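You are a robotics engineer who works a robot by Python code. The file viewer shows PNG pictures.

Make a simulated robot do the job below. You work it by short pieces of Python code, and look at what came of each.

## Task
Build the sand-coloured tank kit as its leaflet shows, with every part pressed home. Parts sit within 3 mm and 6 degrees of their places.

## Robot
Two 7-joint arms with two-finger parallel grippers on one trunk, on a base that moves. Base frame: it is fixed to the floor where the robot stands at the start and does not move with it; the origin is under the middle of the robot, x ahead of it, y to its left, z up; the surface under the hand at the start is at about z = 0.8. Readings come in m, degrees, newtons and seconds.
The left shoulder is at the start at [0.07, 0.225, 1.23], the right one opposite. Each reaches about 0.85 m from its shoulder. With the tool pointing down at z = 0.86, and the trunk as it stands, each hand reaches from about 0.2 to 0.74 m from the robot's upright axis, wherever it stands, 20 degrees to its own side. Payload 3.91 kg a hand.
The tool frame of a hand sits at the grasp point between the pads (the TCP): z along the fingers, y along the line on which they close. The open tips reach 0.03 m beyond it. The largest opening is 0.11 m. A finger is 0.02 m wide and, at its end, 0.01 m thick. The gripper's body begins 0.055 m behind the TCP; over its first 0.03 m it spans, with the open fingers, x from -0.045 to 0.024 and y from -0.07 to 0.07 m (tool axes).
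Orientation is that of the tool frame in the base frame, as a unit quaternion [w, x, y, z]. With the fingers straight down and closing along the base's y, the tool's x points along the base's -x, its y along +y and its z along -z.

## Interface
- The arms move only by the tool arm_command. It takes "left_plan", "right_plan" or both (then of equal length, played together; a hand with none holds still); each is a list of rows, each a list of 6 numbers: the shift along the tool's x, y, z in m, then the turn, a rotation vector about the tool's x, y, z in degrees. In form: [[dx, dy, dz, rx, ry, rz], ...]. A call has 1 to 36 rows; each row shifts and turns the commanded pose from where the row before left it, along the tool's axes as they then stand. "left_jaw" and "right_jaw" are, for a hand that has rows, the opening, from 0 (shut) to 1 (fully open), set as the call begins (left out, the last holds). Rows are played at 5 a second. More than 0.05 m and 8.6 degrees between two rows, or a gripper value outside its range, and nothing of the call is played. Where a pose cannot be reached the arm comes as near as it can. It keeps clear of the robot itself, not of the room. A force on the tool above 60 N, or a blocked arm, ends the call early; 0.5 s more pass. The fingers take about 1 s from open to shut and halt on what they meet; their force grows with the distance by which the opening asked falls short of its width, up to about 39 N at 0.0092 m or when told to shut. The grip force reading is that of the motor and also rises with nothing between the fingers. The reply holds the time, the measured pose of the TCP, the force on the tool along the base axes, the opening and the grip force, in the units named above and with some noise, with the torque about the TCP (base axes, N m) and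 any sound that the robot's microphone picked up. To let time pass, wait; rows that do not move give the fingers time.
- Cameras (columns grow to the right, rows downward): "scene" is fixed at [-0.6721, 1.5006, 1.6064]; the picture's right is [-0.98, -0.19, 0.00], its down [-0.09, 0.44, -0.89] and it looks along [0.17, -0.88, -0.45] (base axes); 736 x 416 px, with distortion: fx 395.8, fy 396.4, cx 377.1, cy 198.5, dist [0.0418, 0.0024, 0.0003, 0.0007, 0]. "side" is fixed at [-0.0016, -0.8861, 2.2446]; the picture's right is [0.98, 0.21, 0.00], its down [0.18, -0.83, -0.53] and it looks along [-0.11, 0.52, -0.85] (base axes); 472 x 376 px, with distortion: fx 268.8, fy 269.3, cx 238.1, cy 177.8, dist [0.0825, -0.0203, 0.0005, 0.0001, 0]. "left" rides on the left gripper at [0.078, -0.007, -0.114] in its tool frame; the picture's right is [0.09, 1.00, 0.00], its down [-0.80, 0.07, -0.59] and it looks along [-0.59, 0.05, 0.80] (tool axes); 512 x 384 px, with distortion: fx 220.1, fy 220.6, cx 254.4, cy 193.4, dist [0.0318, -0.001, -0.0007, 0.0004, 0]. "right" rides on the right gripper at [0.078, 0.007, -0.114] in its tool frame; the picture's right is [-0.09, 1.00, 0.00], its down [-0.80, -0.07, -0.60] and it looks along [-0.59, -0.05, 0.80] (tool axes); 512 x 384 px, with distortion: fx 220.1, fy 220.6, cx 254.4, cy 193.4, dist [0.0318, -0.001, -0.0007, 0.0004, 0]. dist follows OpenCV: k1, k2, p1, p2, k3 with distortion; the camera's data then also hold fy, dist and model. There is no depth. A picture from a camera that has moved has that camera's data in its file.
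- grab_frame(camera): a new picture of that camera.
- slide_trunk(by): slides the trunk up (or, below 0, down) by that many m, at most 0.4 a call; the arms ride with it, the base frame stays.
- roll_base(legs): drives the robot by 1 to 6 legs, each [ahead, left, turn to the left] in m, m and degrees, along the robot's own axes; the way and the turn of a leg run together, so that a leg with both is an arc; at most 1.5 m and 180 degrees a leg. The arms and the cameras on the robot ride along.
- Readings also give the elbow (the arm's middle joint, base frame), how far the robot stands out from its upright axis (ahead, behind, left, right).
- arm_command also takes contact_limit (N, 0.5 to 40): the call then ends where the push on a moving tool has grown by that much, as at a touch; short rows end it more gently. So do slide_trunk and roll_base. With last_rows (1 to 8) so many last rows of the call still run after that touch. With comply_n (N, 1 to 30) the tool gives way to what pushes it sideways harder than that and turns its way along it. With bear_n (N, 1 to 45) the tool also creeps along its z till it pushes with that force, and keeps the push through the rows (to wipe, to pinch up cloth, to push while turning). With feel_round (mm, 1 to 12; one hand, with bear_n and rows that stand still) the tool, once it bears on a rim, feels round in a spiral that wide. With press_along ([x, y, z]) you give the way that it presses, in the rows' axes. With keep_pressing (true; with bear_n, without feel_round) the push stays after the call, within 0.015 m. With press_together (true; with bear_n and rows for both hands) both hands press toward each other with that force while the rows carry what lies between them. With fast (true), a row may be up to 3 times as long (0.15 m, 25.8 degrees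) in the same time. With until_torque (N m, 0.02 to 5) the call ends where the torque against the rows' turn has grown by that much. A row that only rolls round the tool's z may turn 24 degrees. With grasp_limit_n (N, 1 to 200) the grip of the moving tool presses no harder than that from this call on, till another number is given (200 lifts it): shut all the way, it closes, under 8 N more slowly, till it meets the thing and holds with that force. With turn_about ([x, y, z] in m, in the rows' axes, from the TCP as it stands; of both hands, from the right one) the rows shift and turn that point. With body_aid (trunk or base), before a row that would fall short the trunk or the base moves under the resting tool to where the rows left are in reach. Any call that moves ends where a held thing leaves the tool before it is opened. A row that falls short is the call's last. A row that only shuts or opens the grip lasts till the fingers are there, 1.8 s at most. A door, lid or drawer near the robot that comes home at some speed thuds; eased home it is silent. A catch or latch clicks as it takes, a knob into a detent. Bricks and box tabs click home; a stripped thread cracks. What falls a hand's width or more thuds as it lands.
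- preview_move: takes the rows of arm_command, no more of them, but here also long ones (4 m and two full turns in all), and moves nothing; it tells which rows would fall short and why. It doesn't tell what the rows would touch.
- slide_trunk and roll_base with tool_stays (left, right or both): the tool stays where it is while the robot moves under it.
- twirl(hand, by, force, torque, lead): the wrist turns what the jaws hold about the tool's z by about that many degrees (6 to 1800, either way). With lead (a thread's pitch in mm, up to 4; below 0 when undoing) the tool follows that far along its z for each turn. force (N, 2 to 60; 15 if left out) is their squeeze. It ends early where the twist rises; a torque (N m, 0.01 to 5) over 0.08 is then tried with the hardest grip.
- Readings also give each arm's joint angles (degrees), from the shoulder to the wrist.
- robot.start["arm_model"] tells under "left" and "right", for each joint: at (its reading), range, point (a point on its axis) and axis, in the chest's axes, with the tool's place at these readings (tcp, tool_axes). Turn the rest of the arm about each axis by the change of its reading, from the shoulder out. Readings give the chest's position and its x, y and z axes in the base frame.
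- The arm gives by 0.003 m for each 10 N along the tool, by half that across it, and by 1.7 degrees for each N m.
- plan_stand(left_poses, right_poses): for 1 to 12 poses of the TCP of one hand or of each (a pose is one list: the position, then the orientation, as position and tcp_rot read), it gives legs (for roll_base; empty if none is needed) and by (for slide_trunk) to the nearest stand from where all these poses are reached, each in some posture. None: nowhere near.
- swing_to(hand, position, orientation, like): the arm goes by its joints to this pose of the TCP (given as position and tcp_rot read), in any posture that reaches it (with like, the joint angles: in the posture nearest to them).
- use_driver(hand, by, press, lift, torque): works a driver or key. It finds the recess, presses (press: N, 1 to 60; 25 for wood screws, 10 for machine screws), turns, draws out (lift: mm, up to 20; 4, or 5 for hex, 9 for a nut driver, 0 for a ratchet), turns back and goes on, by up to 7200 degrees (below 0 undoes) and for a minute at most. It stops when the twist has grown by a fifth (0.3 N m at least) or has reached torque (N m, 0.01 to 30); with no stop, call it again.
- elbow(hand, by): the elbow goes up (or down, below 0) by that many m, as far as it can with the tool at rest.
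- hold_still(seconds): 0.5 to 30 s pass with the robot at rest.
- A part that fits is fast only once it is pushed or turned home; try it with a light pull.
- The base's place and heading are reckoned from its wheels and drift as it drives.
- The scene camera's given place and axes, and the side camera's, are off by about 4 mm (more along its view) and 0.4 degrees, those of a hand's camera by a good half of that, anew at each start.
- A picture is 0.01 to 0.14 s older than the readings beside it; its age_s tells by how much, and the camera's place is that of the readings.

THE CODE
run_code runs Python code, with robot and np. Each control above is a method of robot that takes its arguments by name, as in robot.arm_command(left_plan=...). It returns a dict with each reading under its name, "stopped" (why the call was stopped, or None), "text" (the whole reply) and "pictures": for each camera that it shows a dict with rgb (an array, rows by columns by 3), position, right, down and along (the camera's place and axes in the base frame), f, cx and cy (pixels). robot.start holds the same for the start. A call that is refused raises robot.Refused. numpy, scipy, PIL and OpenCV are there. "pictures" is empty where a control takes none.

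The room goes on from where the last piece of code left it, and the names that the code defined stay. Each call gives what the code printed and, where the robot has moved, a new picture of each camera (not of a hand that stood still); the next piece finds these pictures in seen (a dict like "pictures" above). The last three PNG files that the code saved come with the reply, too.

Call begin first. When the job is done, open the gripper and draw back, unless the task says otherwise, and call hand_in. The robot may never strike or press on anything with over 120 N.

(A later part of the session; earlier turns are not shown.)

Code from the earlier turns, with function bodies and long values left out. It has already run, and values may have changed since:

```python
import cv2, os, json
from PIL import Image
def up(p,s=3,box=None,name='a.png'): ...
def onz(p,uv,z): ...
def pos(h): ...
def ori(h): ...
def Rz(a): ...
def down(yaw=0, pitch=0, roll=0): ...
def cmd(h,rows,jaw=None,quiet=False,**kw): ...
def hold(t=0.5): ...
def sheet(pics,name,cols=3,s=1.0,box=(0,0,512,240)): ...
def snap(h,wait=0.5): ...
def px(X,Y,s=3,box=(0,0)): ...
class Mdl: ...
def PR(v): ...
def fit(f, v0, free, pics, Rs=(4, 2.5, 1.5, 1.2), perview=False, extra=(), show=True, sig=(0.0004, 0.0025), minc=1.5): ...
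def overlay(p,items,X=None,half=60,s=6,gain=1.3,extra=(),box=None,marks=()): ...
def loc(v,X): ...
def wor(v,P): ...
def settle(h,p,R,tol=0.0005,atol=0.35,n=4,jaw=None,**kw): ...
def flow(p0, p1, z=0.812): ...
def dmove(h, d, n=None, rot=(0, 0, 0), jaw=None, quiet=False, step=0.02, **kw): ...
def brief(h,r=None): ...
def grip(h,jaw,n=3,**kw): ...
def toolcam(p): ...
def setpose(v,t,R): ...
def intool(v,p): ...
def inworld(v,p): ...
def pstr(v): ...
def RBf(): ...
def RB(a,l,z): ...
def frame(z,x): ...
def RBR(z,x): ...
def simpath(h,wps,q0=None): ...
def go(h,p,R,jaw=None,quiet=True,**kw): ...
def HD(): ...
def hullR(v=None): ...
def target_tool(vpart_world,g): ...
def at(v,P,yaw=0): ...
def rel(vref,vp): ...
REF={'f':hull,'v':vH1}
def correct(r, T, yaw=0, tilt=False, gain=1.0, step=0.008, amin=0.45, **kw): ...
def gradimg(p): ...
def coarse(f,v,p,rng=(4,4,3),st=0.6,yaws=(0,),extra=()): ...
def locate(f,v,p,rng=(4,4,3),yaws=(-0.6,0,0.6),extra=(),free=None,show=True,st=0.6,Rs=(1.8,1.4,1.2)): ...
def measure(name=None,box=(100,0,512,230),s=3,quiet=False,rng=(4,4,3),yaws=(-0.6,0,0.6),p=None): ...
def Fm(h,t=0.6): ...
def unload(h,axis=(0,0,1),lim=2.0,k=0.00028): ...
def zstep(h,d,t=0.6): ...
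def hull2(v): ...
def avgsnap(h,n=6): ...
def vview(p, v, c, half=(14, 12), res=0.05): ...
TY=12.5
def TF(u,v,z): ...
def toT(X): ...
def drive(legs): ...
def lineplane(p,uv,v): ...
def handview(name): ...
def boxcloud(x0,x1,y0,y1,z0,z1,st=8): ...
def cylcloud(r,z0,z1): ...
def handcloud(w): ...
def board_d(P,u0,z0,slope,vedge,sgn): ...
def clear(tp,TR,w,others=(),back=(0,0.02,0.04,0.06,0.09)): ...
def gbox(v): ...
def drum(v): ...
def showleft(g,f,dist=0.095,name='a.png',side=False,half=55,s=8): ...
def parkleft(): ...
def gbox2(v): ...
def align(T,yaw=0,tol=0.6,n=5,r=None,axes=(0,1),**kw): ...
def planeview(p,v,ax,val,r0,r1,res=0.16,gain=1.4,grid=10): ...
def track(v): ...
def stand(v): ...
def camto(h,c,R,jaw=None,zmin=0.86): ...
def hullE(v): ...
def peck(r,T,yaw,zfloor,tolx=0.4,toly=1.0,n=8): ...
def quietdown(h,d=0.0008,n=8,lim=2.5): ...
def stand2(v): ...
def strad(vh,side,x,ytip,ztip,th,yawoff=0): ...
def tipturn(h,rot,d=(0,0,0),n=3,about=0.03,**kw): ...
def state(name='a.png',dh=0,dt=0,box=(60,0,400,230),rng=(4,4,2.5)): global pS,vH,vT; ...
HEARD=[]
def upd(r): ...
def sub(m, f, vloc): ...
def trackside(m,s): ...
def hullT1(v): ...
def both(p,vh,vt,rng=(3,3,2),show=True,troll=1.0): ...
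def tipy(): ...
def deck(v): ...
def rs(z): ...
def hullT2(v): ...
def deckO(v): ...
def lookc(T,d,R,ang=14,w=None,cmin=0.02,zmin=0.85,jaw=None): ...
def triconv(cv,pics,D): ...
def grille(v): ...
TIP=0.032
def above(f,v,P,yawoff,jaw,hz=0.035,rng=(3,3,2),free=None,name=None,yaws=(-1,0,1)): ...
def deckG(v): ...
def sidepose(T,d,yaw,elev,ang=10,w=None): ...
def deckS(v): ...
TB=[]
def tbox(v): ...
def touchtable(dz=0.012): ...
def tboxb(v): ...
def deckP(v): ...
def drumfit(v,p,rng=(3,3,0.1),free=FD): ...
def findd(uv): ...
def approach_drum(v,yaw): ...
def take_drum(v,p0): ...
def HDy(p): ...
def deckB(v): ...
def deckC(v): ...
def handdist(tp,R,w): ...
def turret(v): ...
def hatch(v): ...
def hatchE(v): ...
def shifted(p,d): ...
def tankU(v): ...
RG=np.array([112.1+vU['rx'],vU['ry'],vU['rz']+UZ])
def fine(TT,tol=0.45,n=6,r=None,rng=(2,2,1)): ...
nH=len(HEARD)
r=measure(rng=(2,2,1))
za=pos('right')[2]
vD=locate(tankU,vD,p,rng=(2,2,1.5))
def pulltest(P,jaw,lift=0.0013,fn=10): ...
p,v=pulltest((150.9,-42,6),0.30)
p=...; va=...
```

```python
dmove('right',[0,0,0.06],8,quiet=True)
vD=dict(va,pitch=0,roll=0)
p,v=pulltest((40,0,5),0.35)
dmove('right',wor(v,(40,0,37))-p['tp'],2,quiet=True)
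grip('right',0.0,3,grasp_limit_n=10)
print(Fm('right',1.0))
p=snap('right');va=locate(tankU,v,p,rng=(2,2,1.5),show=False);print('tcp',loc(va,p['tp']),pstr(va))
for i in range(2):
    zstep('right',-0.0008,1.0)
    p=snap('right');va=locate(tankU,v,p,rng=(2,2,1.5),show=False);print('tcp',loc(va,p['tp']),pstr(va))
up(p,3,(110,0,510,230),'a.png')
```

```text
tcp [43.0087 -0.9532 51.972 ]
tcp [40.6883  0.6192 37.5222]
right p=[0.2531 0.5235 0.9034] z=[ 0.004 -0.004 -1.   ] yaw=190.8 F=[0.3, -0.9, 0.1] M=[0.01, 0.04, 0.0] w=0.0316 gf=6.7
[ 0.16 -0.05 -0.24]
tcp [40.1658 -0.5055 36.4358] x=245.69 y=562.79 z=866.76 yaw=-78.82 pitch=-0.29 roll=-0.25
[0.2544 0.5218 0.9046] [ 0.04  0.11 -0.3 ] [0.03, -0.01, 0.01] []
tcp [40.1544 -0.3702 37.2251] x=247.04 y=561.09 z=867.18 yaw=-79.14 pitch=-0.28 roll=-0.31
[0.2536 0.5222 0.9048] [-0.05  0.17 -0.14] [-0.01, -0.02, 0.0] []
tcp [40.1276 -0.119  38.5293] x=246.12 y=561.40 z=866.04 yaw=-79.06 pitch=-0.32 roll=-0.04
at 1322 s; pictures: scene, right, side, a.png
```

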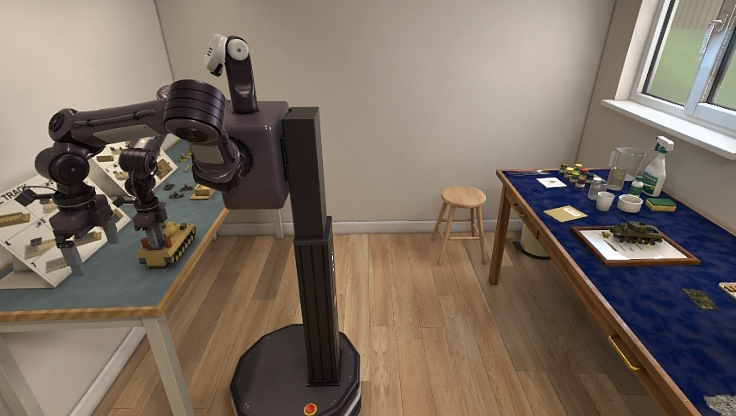

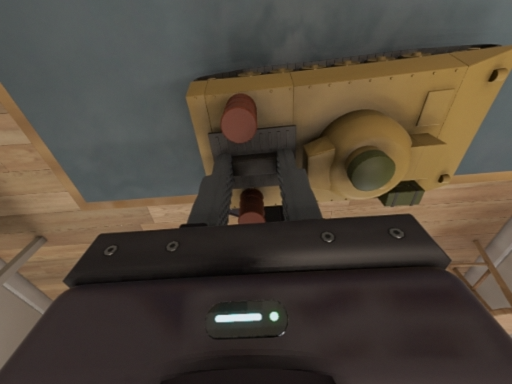

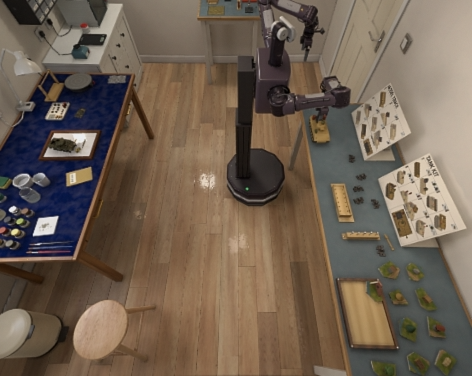

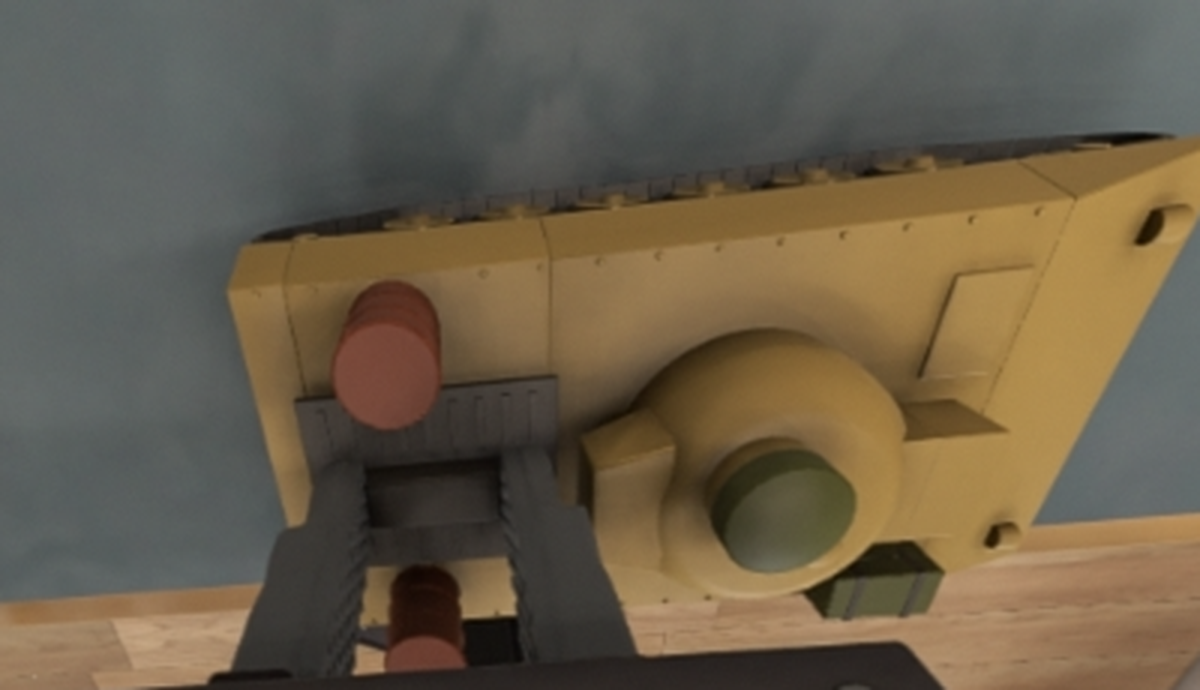

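```python
zstep('right',0.0012)
grip('right',0.35,4);hold(0.6)
dmove('right',[0,0,0.05],8,quiet=True)
vD=dict(va,pitch=0,roll=0,z=867)
grip('right',0.0,3)
go('right',wor(vD,(40,0,11+32+6)),down(191))
dmove('right',[0,0,-0.010],7,contact_limit=3);za=pos('right')[2]
cmd('right',[[0,0,0,0,0,0]]*6,bear_n=15);print('sank',(za-pos('right')[2])*1e3)
p=snap('right');va=locate(tankU,vD,p,rng=(2,2,1.5),show=False);print('tips above deck',loc(va,p['tp'])[2]-32)
dmove('right',[0,0,0.07],8,quiet=True)
p=snap('right');vD=locate(tankU,vD,p,rng=(2,2,1.5));print(pstr(vD));vD.update(pitch=0,roll=0)
print(HEARD)
```

```text
[0.2548 0.522  0.9042] [0.01 0.03 0.23] [-0.01, -0.03, 0.01] []
right p=[0.2548 0.522  0.904 ] z=[ 0.004 -0.004 -1.   ] yaw=190.8 F=[0.8, 0.7, 0.8] M=[-0.01, -0.04, -0.01] w=0.0385 gf=0.1
right p=[0.2533 0.5215 0.9533] z=[ 0.  0. -1.] yaw=190.9 F=[-0.2, -0.1, 0.4] M=[-0.02, -0.03, -0.04] w=0.0007 gf=0.0
right p=[0.2532 0.5211 0.9118] z=[ 0.  0. -1.] yaw=190.9 F=[0.0, -1.1, 0.0] M=[0.02, 0.03, 0.02] w=0.0007 gf=0.1 | stopped in row 5 (right hand): the force on the tool changed by as much as was asked; the commanded pose now lies on the row's line, as far along as the tool got
right p=[0.2529 0.5212 0.9115] z=[ 0.004  0.    -1.   ] yaw=190.7 F=[-0.9, -1.5, 14.0] M=[-0.09, -0.01, 0.01] w=0.0007 gf=0.1
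sank 0.300000000000078
tips above deck 12.266400554584337
n 198 med px 0.19 x=247.55(0.08) y=560.88(0.05) z=868.37(0.18) yaw=-79.21(0.04) pitch=-0.21(0.05) roll=-0.23(0.09)
x=247.55 y=560.88 z=868.37 yaw=-79.21 pitch=-0.21 roll=-0.23
[(720.2, 'heard: snap'), (805.5, 'heard: snap'), (1065.8, 'heard: snap'), (1122.7, 'heard: snap'), (1209.9, 'heard: snap'), (1281.0, 'heard: snap')]
at 1337 s; pictures: scene, right, side
```

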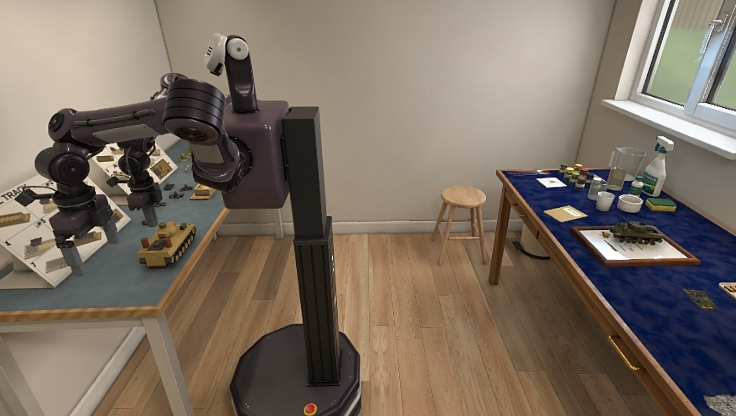

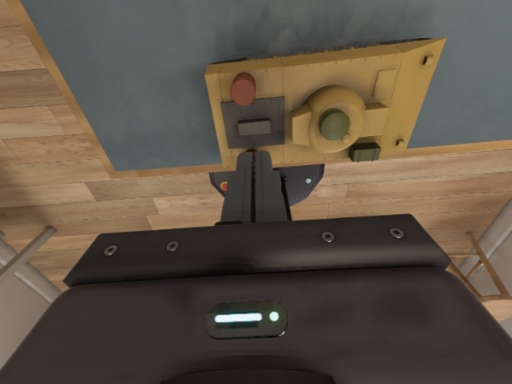

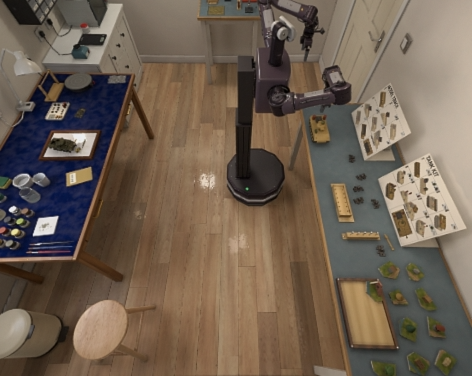

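```python
OBST=[('link',(0.48,0.28),0.035,0.83),('jig',(0.42,0.02),0.06,0.86)]
go('right',wor(vD,(200,0,140)),down(150),jaw=0.5)
T=wor(vD,(153.8,0,18))
MV=[]
for el in(35,10):
    tp,R,ot,ok=sidepose(T,0.15,101,el,ang=6);hd=handdist(tp,R,0.055);print(hd)
    if ok and ot>65 and min(hd.values())>20:
        go('right',tp,R);MV.append(avgsnap('right',5))
ims=[]
for q in MV:
    v1=locate(tankU,vD,q,rng=(3,3,3),free=dict(x=3,y=3,z=2,yaw=1,pitch=0.5,roll=0.5))
    ims.append(planeview(q,v1,0,153.8,(-16,16),(4,32),res=0.05,gain=1.4,grid=2))
if ims: sheet(ims,'a.png',cols=2)
```

```text
[0.2805 0.4252 0.9565] min z 0.929 over tank 61 clear 0.124 every row is in reach
{'tank': 47, 'drums': 80, 'link': 169, 'jig': 219}
[0.2864 0.3948 0.956 ] min z 0.881 over tank 70 clear 0.061 every row is in reach
{'tank': 56, 'drums': 107, 'link': 133, 'jig': 143}
n 91 med px 0.31 x=246.66(0.39) y=569.65(1.24) z=869.86(0.16) yaw=-79.10(0.14) pitch=0.84(0.09) roll=0.02(0.11)
at 1343 s; pictures: scene, right, side, a.png
```

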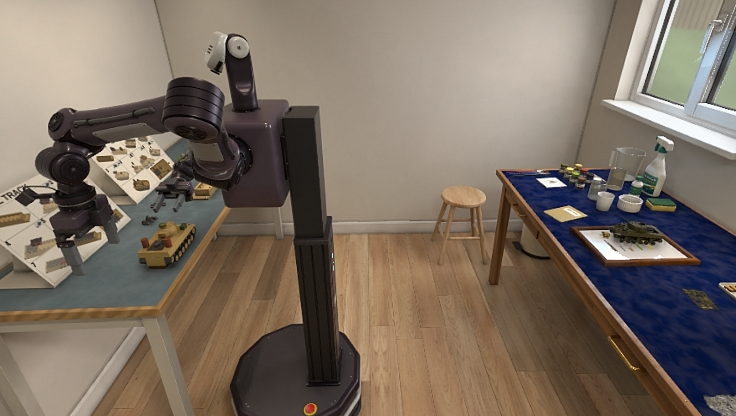

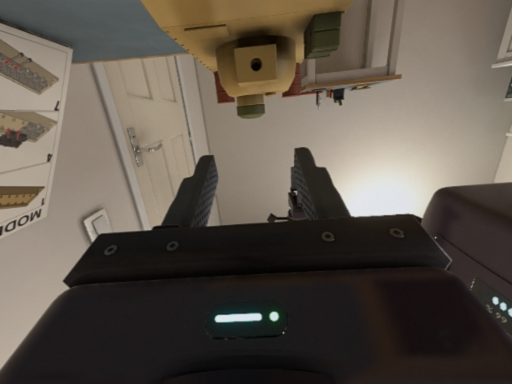

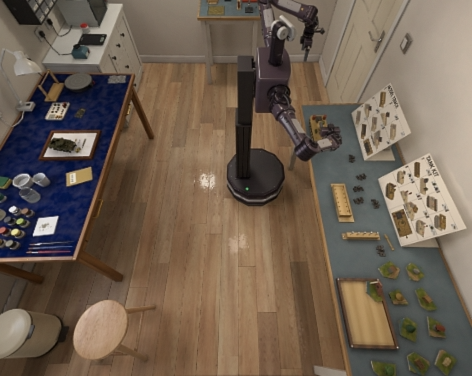

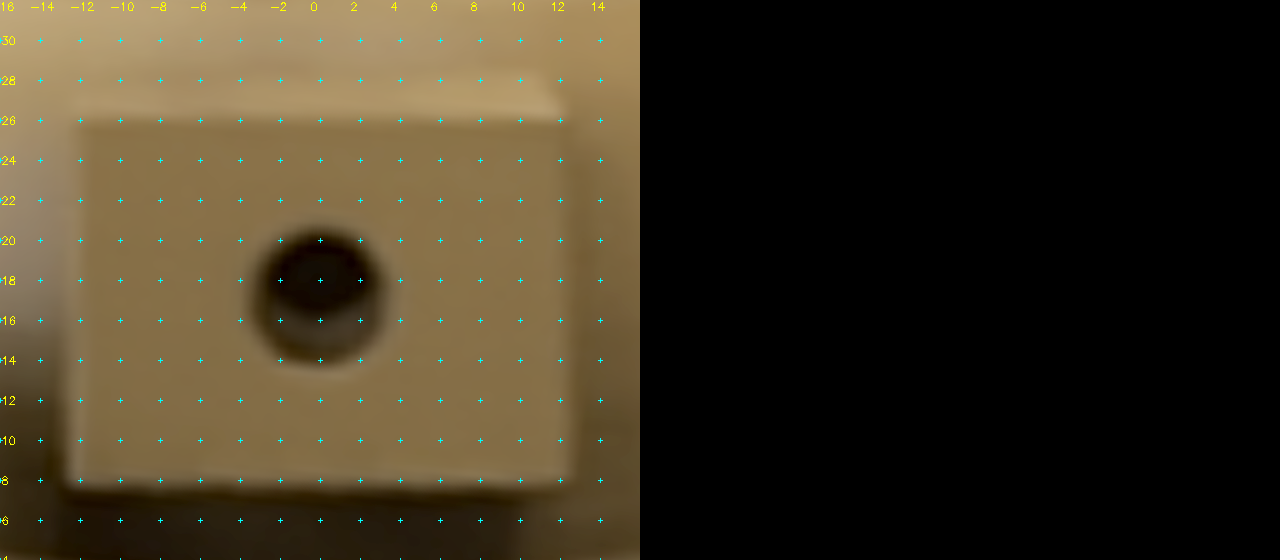

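```python
go('right',pos('right')+[0,0,0.07],ori('right'))
go('right',RB(0.42,-0.2,1.04),down(191),jaw=0.25)
drive([[0.02,-0.6,0]])
Nc=np.array([0.665,-0.25,0.806]);NV=[]
go('right',RB(0.50,-0.2,1.04),down(230))
p=lookc(Nc,0.26,down(205,-22),zmin=0.885);NV.append(p)
up(p,2.6,(0,0,512,240),'a.png')
```

```text
[-0.0084, -0.1354, 10.3] [-0.0375 -0.1304  0.    ] None
at 1359 s; pictures: scene, right, left, side, a.png
```

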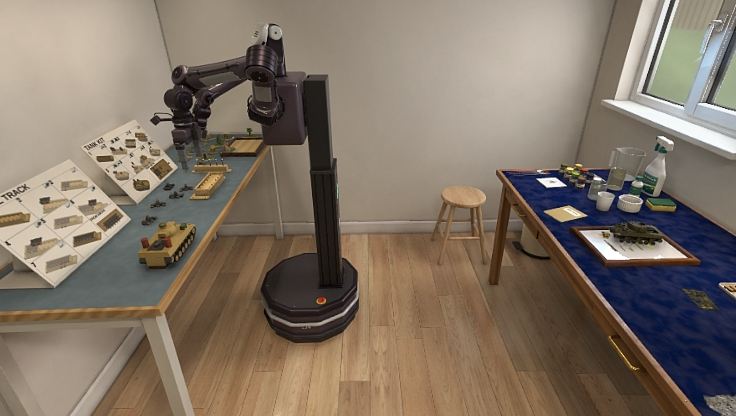

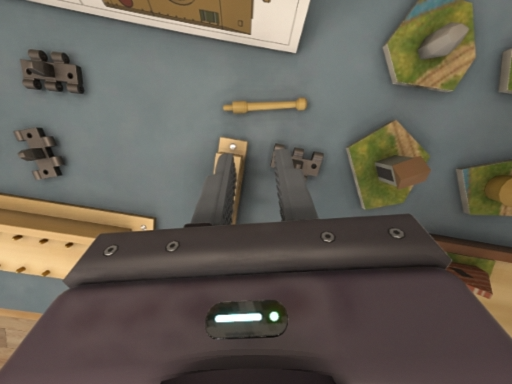

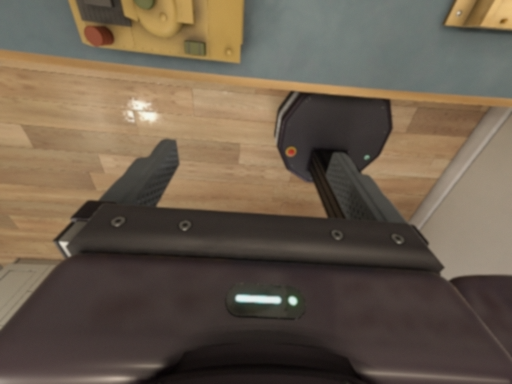

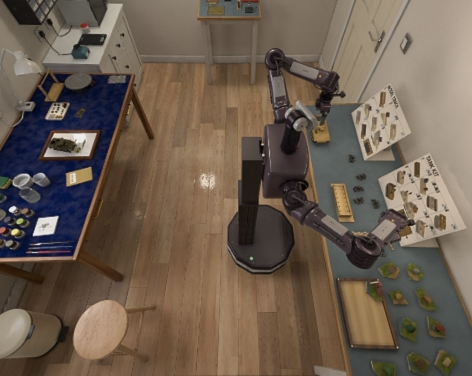

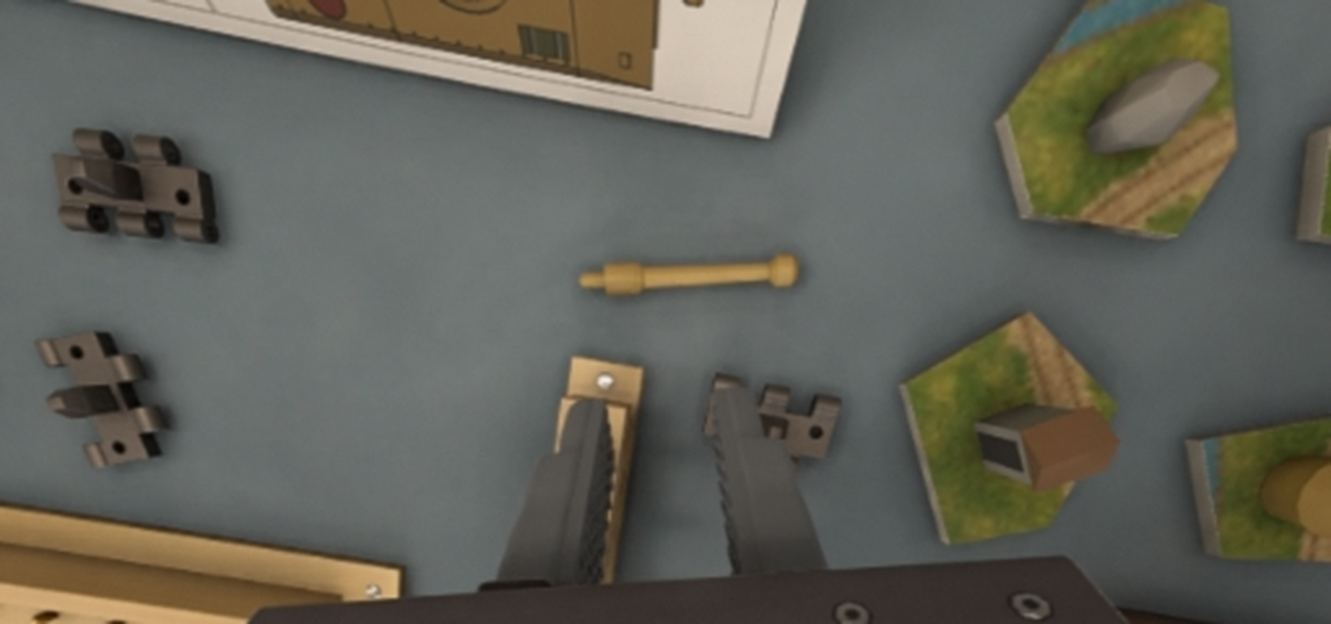

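```python
p=NV[0]
A=onz(p,px(580,281,2.6),0.806);B=onz(p,px(800,269,2.6),0.806);print(A,B,toT(A),toT(B),np.linalg.norm(B-A))
gy=np.degrees(np.arctan2(*(B-A)[[1,0]]));print(gy)
print('rack end',toT(onz(p,px(607,362,2.6),0.804)),'leaflet corner',toT(onz(p,px(770,137,2.6),0.80)))
# nearest rack pin from two earlier views
print('pin head',toT(onz(TB[0],px(1040,247,2.6),0.87)),toT(onz(TB[0],px(1040,247,2.6),0.885)),'pin foot',toT(onz(TB[0],px(977,252,2.6),0.835)),toT(onz(TB[0],px(977,252,2.6),0.825)),'rack end',toT(onz(TB[0],px(952,156,2.6),0.804)))
Nc=(A+B)/2
go('right',pos('right')+[0,0,0.03],down(250,-10))
for R,d,T in [(down(gy+360,-12),0.235,Nc),(down(gy+360,12),0.21,A+(B-A)*0.35)]:
    q=lookc(T,d,R,zmin=0.86)
    if q is not None: NV.append(avgsnap('right',3))
sheet(NV[1:],'a.png',cols=1,s=2.6,box=(0,0,512,240))
```

```text
[ 0.6447 -0.2163  0.806 ] [ 0.6795 -0.3006  0.806 ] [ 0.5826 -0.3507  0.806 ] [ 0.5983 -0.4405  0.806 ] 0.09119899154453918
-67.57183152456763
rack end [ 0.5515 -0.365   0.804 ] leaflet corner [ 0.6453 -0.4203  0.8   ]
pin head [ 0.5187 -0.3596  0.87  ] [ 0.5191 -0.3512  0.885 ] pin foot [ 0.5188 -0.358   0.835 ] [ 0.5186 -0.3627  0.825 ] rack end [ 0.5531 -0.3599  0.804 ]
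at 1366 s; pictures: scene, right, side, a.png
```

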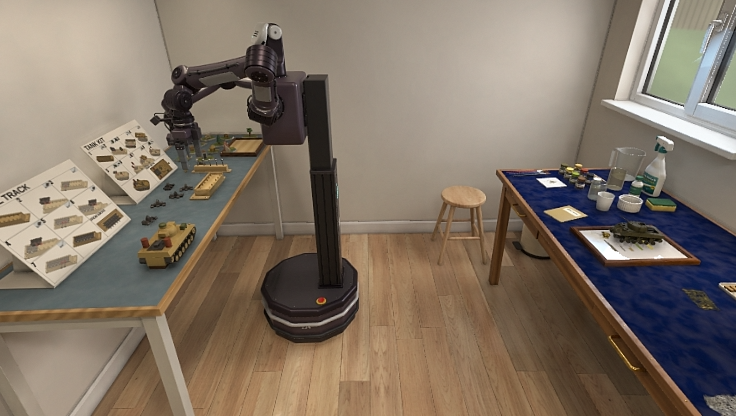

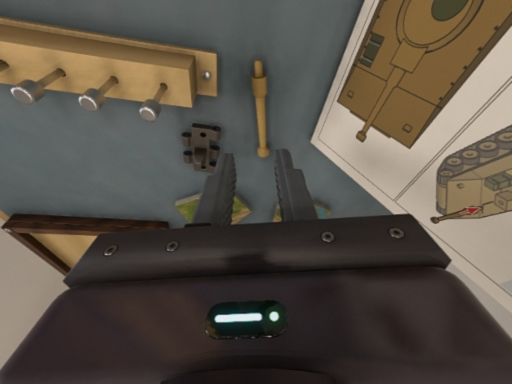

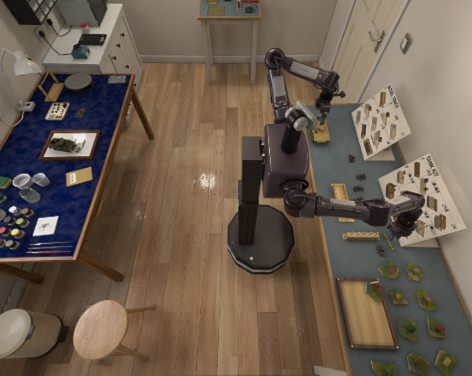

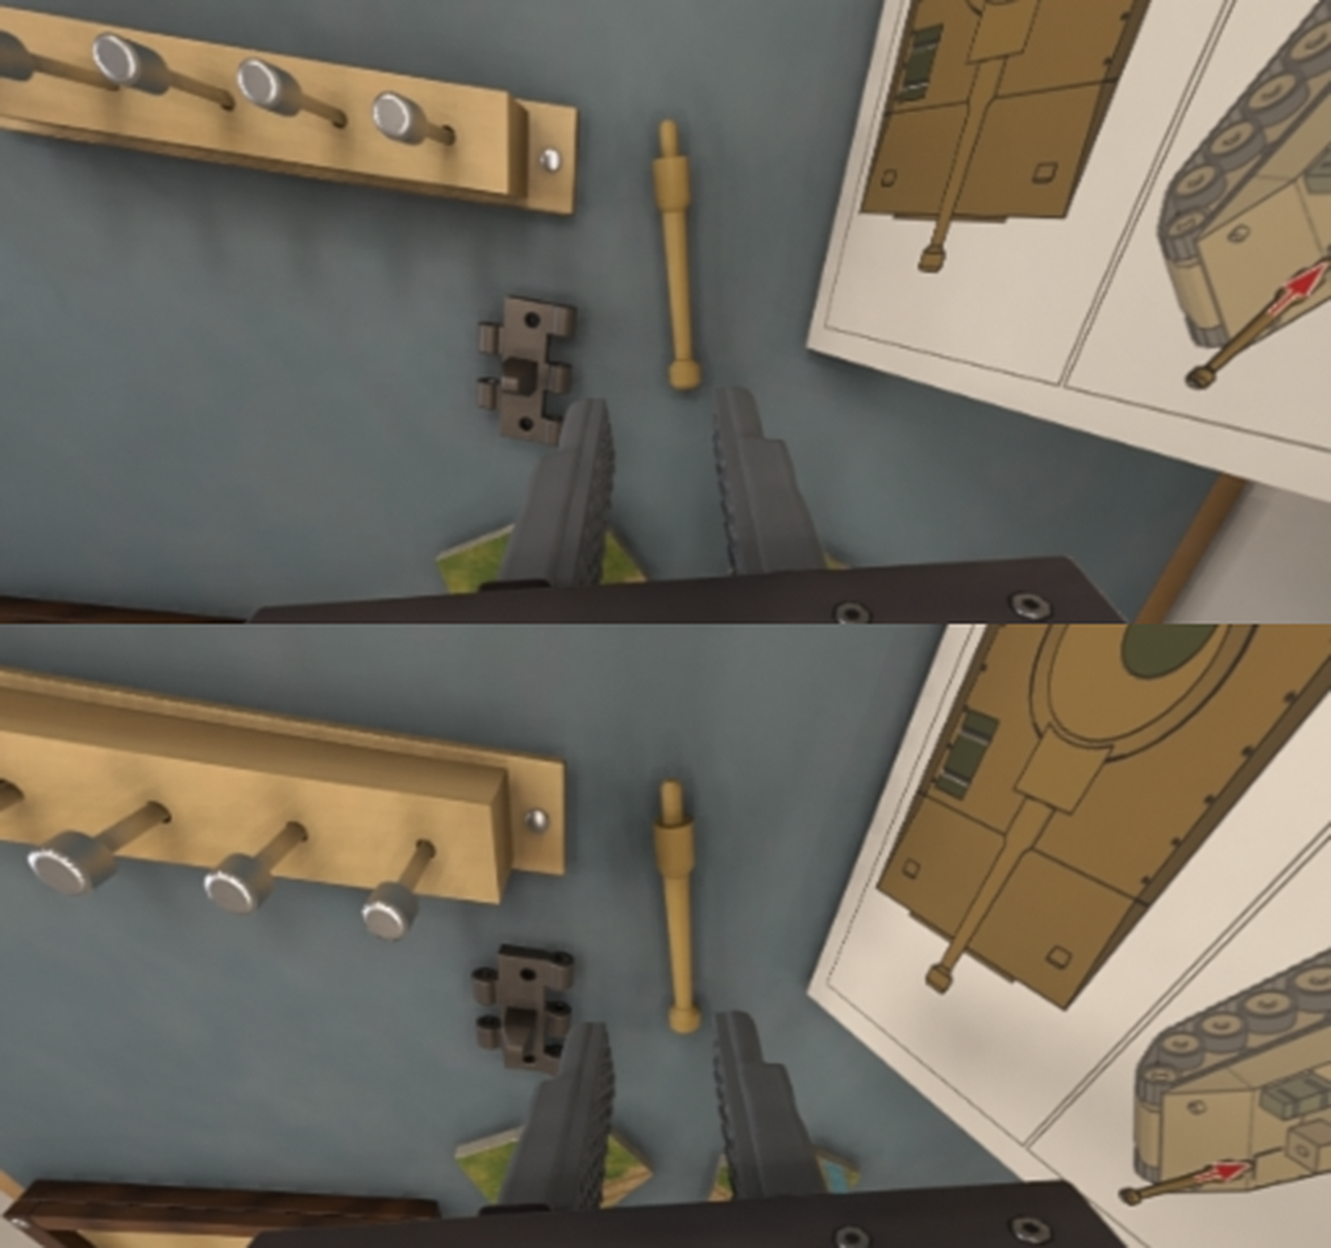

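```python
def gun(v):
    m=Mdl();lp,ls,lb,lk=v['lp'],v['ls'],v['lb'],v['lk']
    m.cyl((-lp+1.5,0,0),(-0.5,0,0),v['rp'],5)
    m.cyl((0.5,0,0),(ls-1,0,0),v['rs'],7)
    m.cyl((ls+2,0,0),(lb-1,0,0),v['r1'],18,v['r2'])
    m.cyl((lb+2.5,0,0),(lk-2.5,0,0),v['rk'],3)
    m.circ((0,0,0),v['rs'],0,20);m.circ((-lp,0,0),v['rp']*0.6,0,10);m.circ((lk,0,0),v['rk']*0.7,0,12)
    for a in(0.92,0.707,0.38):
        b=np.sqrt(1-a*a)
        for x0,x1,r in((-lp+0.4,0,v['rp']),(0.1,ls,v['rs']),(ls,lb,v['r2']),(lb+1.5,lk-0.5,v['rk']*0.8)): m.block(x0,x1,-a*(r-.3),a*(r-.3),-b*(r-.3),b*(r-.3))
    return m
e=(B-A)/np.linalg.norm(B-A);o=A+e*0.0105
vN=dict(x=o[0]*1e3,y=o[1]*1e3,z=804.5,yaw=gy,pitch=0,roll=0,lp=10.5,ls=16,lb=70,lk=81,rp=3,rs=5.8,r1=4.3,r2=3.5,rk=5.8)
for i,q in enumerate(NV):
    vq=locate(gun,vN,q,(3,3,0.1),(-1,0,1),free=dict(x=3,y=3,yaw=2));print(pstr(vq))
vN,csN=fit(gun,vN,dict(x=2,y=2,z=2,yaw=1,pitch=0.7,lp=1,ls=0.3,lb=0.5,lk=1.5,rp=0.5,rs=0.6,r1=0.6,r2=0.6,rk=0.6),NV,Rs=(3,2,1.4,1.1),perview=True,sig=(1e-3,2.5e-3))
sheet([overlay(q,[(gun,vN)],X=wor(vN,(35,0,0)),half=60,s=5,gain=1.2) for q in csN]+[cv2.resize(planeview(csN[1],vN,2,0,(-15,88),(-12,12),res=0.172,gain=1.2,grid=5),(600,140)).repeat(1,0)[0:140].copy() if False else np.pad(planeview(csN[1],vN,2,0,(-15,85),(-50,50),res=1/6.001,gain=1.2,grid=5)[:600,:600],((0,0),(0,0),(0,0)))],'a.png',cols=2)
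```

```text
n 79 med px 0.27 x=648.71(0.10) y=-226.23(0.11) yaw=-68.09(0.14)
x=648.71 y=-226.23 z=804.50 yaw=-68.09 pitch=0.00 roll=0.00
n 88 med px 0.45 x=648.45(0.09) y=-227.19(0.08) yaw=-67.61(0.14)
x=648.45 y=-227.19 z=804.50 yaw=-67.61 pitch=0.00 roll=0.00
n 96 med px 0.30 x=649.32(0.07) y=-228.64(0.09) yaw=-67.72(0.10)
x=649.32 y=-228.64 z=804.50 yaw=-67.72 pitch=0.00 roll=0.00
n 283 med px 0.10 x=648.90(0.58) y=-226.90(0.58) z=805.90(1.48) yaw=-67.80(0.10) pitch=0.43(0.44) lp=10.80(0.13) ls=16.00(0.30) lb=70.00(0.50) lk=78.11(0.54) rp=2.56(0.06) rs=5.54(0.07) r1=3.74(0.07) r2=2.93(0.07) rk=5.69(0.09)
at 1366 s; pictures: a.png
```

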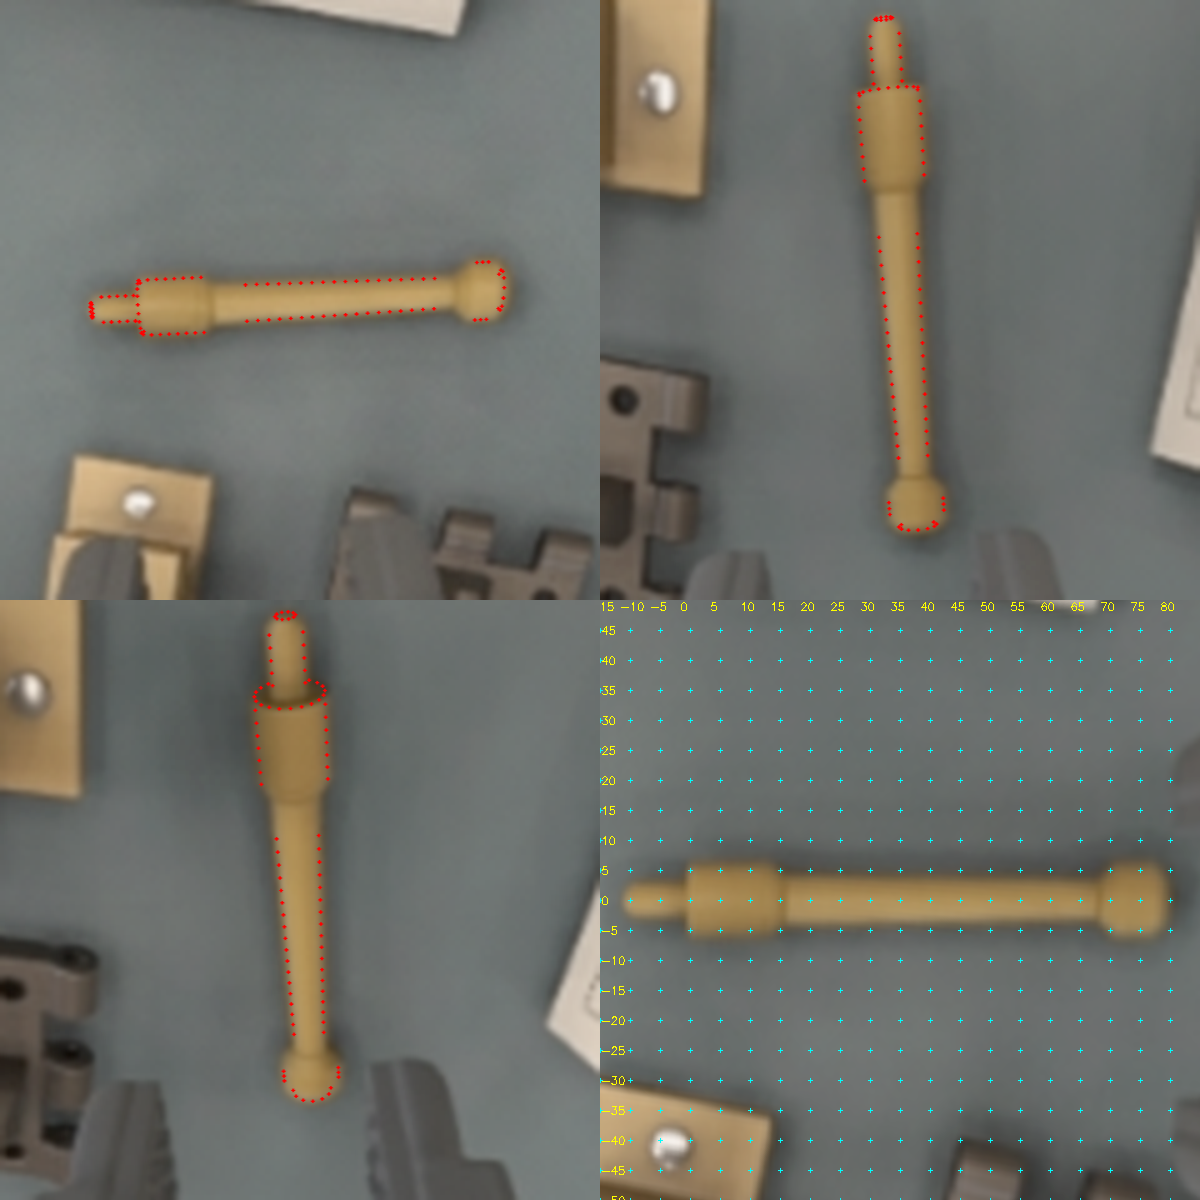

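```python
vN.update(ls=15,lb=67.5,lk=79,pitch=0,z=805.0)
FN=dict(x=3,y=3,yaw=2)
R=down(vN['yaw']+360);c=wor(vN,(13.5,0,-6))
Fi,Bd=handcloud(0.024);P=(np.vstack([Fi,Bd])@R.T+c+[0,0,TIP])@Rz(TY)
print('rack pin',np.hypot(np.maximum(np.hypot(P[:,0]-0.519,P[:,1]+0.362)-0.008,0),np.maximum(P[:,2]-0.878,0)).min(),'leaflet',((0.645+0.617*(P[:,2]-0.8)-P[:,0])*0.85).min())
go('right',c+[0,0,TIP+0.03],R,jaw=0.22)
p=avgsnap('right',3);vN=locate(gun,vN,p,(3,3,0.1),(-0.7,0,0.7),free=FN);c=wor(vN,(13.5,0,-6));R=down(vN['yaw']+360)
go('right',c+[0,0,TIP+0.006],R,contact_limit=3)
p0,zt=touchtable(0.012)
vN0=locate(gun,dict(vN,z=zt*1e3+6),p0,(2,2,0.1),(0,),free=FN)
v_,_=fit(gun,vN0,dict(x=1,y=1,yaw=1,lp=0.5,rp=0.3,rs=0.3,r1=0.3,r2=0.3),[p0],Rs=(1.5,1.2));print('tcp in part',loc(vN0,p0['tp']))
Image.fromarray(overlay(p0,[(gun,v_)],X=wor(vN0,(20,0,0)),half=60,s=7,gain=1.4)).save('a.png')
```

```text
rack pin 0.008000000000000007 leaflet 0.030230291111861225
n 95 med px 0.34 x=648.21(0.07) y=-227.04(0.07) yaw=-67.87(0.11)
right p=[ 0.6537 -0.2402  0.8306] z=[-0.007  0.    -1.   ] yaw=292.0 F=[-0.1, 0.1, -0.4] M=[0.01, 0.01, -0.01] w=0.0249 gf=0.0 | stopped in row 7 (right hand): the force on the tool changed by as much as was asked; the commanded pose now lies on the row's line, as far along as the tool got
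touch [ 0.6533 -0.2398  0.8305] 1.67
n 73 med px 0.21 x=650.02(0.07) y=-228.34(0.08) yaw=-67.67(0.11)
n 80 med px 0.10 x=650.28(0.07) y=-228.11(0.12) yaw=-67.66(0.08) lp=10.75(0.16) rp=2.85(0.07) rs=6.12(0.08) r1=4.26(0.10) r2=3.17(0.10)
tcp in part [11.8458 -1.3229 26.    ]
at 1374 s; pictures: scene, right, side, a.png
```

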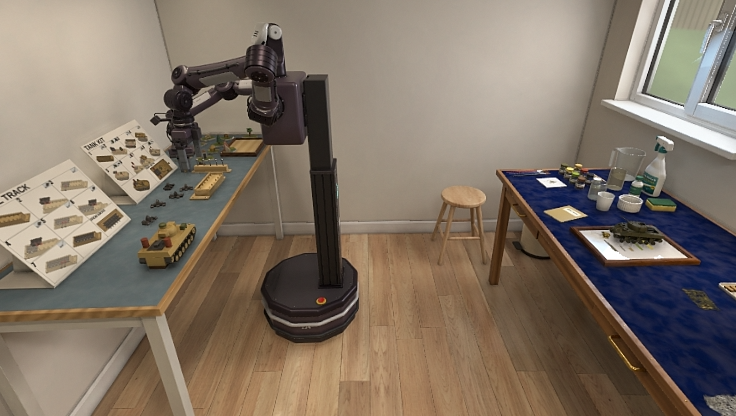

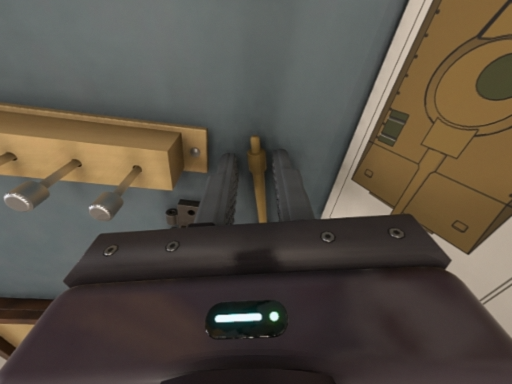

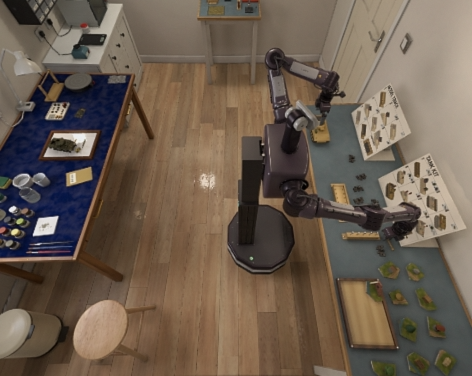

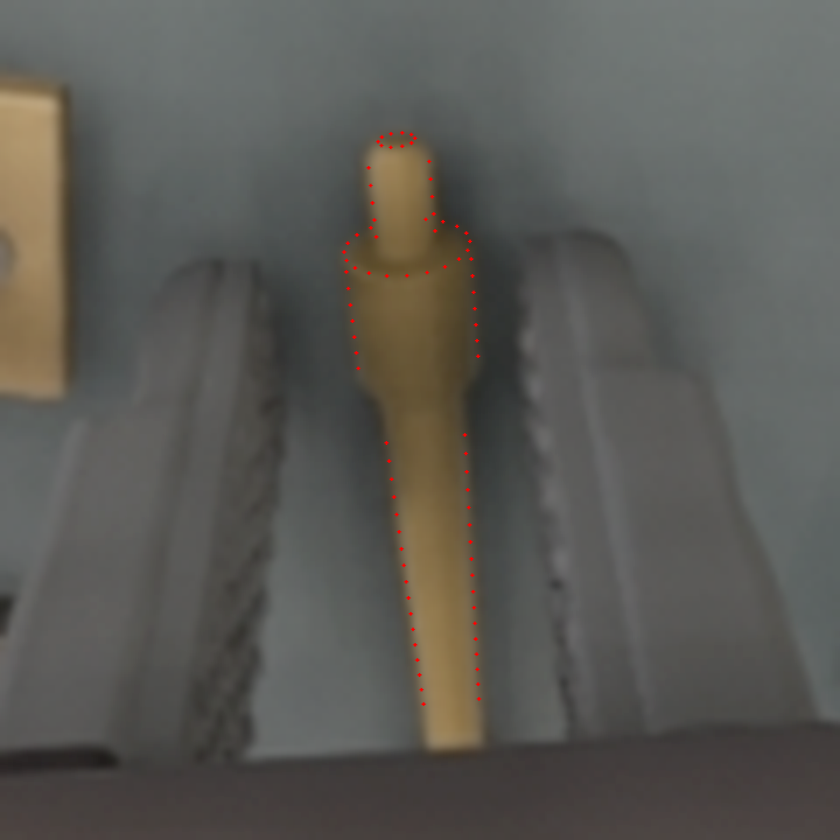

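```python
vN=dict(v_);Rn=PR(vN)[1]
d=Rn@np.array([0.0016,0.0011,0.0014]);dmove('right',d,3,quiet=True)
p1=snap('right');v1=locate(gun,vN,p1,(2,2,0.1),(0,),free=FN);print('tcp in part',loc(v1,p1['tp']),Fm('right'))
grip('right',0.0,3,grasp_limit_n=28)
p1=avgsnap('right',4);v1=locate(gun,v1,p1,(2,2,0.1),(0,),free=FN);gN=intool(v1,p1);print(pstr(gN),Fm('right'))
dmove('right',[0,0,0.05],8,quiet=True)
p2=avgsnap('right',4);v2,_=fit(gun,inworld(gN,p2),dict(x=1,y=1,yaw=1),[p2],Rs=(1.5,1.2));gN=intool(v2,p2);print(pstr(gN))
Image.fromarray(overlay(p2,[(gun,v2)],X=wor(v2,(20,0,0)),half=60,s=7,gain=1.4)).save('a.png')
```

```text
n 79 med px 0.10 x=648.55(0.05) y=-226.98(0.08) yaw=-67.71(0.09)
tcp in part [13.2389 -0.1887 26.3   ] [0.2  0.04 0.27]
right p=[ 0.6546 -0.2397  0.8318] z=[-0.007  0.    -1.   ] yaw=292.0 F=[-1.3, -0.4, -0.5] M=[-0.02, 0.03, 0.01] w=0.0109 gf=26.2
n 47 med px 0.11 x=649.62(0.07) y=-229.13(0.11) yaw=-67.28(0.11)
x=11.50 y=-0.53 z=27.44 yaw=179.33 pitch=0.18 roll=-179.67 [ 0.1   0.16 -0.13]
n 51 med px 0.19 x=649.78(0.07) y=-229.82(0.09) yaw=-67.43(0.12)
x=12.19 y=-0.46 z=27.44 yaw=179.45 pitch=0.17 roll=-179.67
at 1381 s; pictures: scene, right, side, a.png
```

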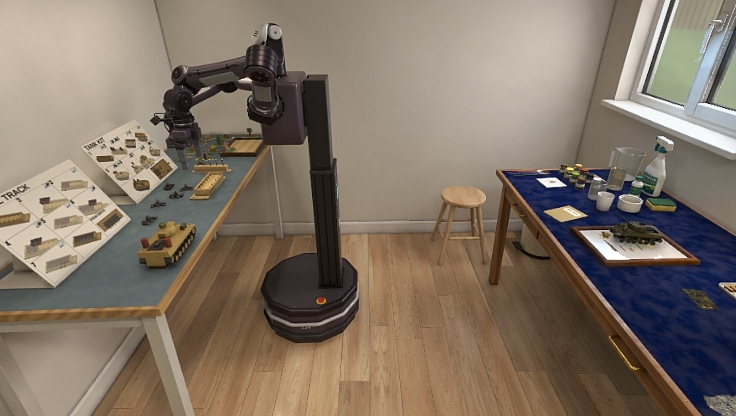

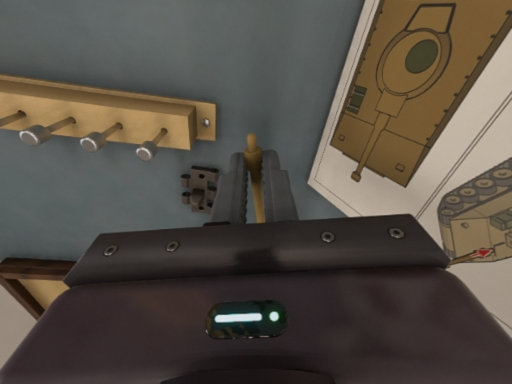

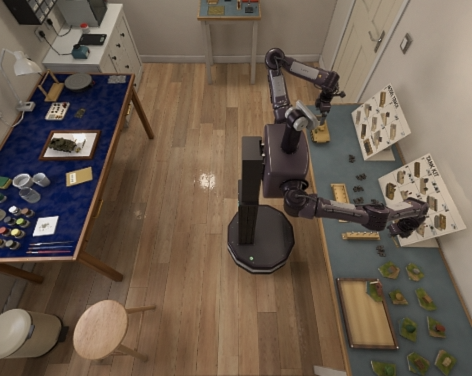

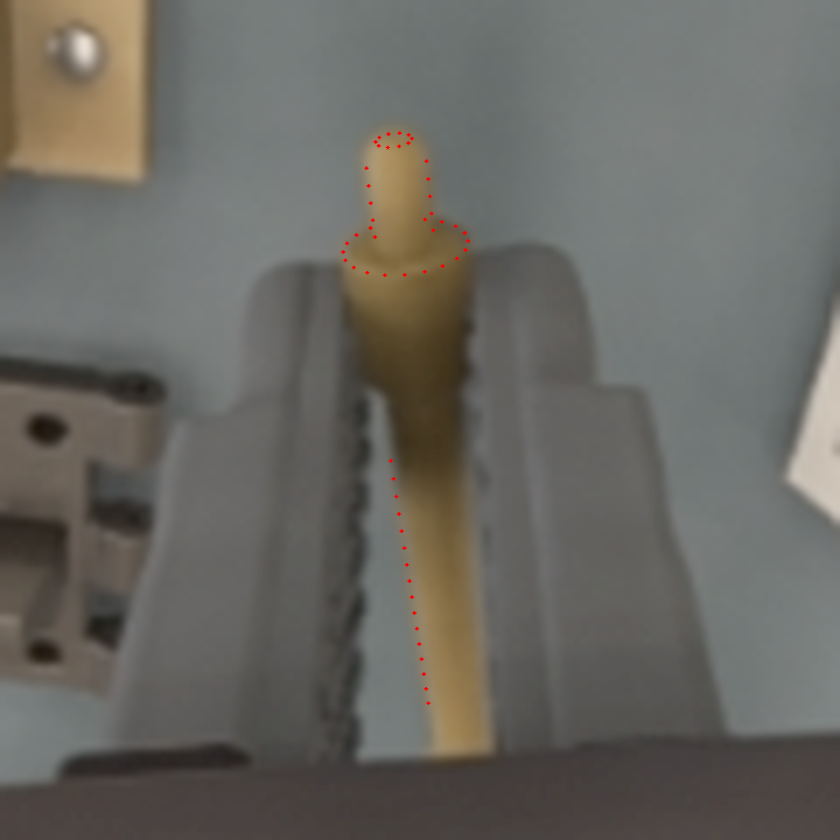

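```python
go('right',pos('right')+[0,0,0.09],ori('right'))
go('right',RB(0.42,-0.2,1.04),down(285))
drive([[-0.02,0.6,0]])
HX=153.8
tp,TR=target_tool(at(vD,(HX+25,0,95)),gN);print(tp)
go('right',tp,TR)
p=avgsnap('right',3);v1=locate(tankU,vD,p,rng=(14,14,2),yaws=(-1.5,-0.7,0,0.7,1.5),st=0.9,extra=[(gun,inworld(gN,p))],Rs=(2.5,1.8,1.2));print(pstr(v1))
v2,_=fit(gun,inworld(gN,p),dict(x=1,y=1,yaw=1),[p],Rs=(1.5,1.2));print(pstr(intool(v2,p)))
Image.fromarray(overlay(p,[(tankU,v1),(gun,inworld(gN,p))],box=(90,0,420,230),s=4)).save('a.png')
```

```text
[-0.1347, 0.479, 8.6] [-0.0278  0.4968  0.    ] None
[0.2838 0.3733 0.9908]
n 92 med px 0.16 x=258.66(0.21) y=556.69(0.10) z=867.35(0.47) yaw=-80.21(0.09) pitch=-0.00(0.10) roll=-0.12(0.08)
x=258.66 y=556.69 z=867.35 yaw=-80.21 pitch=-0.00 roll=-0.12
n 52 med px 0.18 x=280.48(0.06) y=383.61(0.08) yaw=-79.29(0.12)
x=12.29 y=-0.39 z=27.44 yaw=179.52 pitch=0.17 roll=-179.67
at 1390 s; pictures: scene, right, left, side, a.png
```

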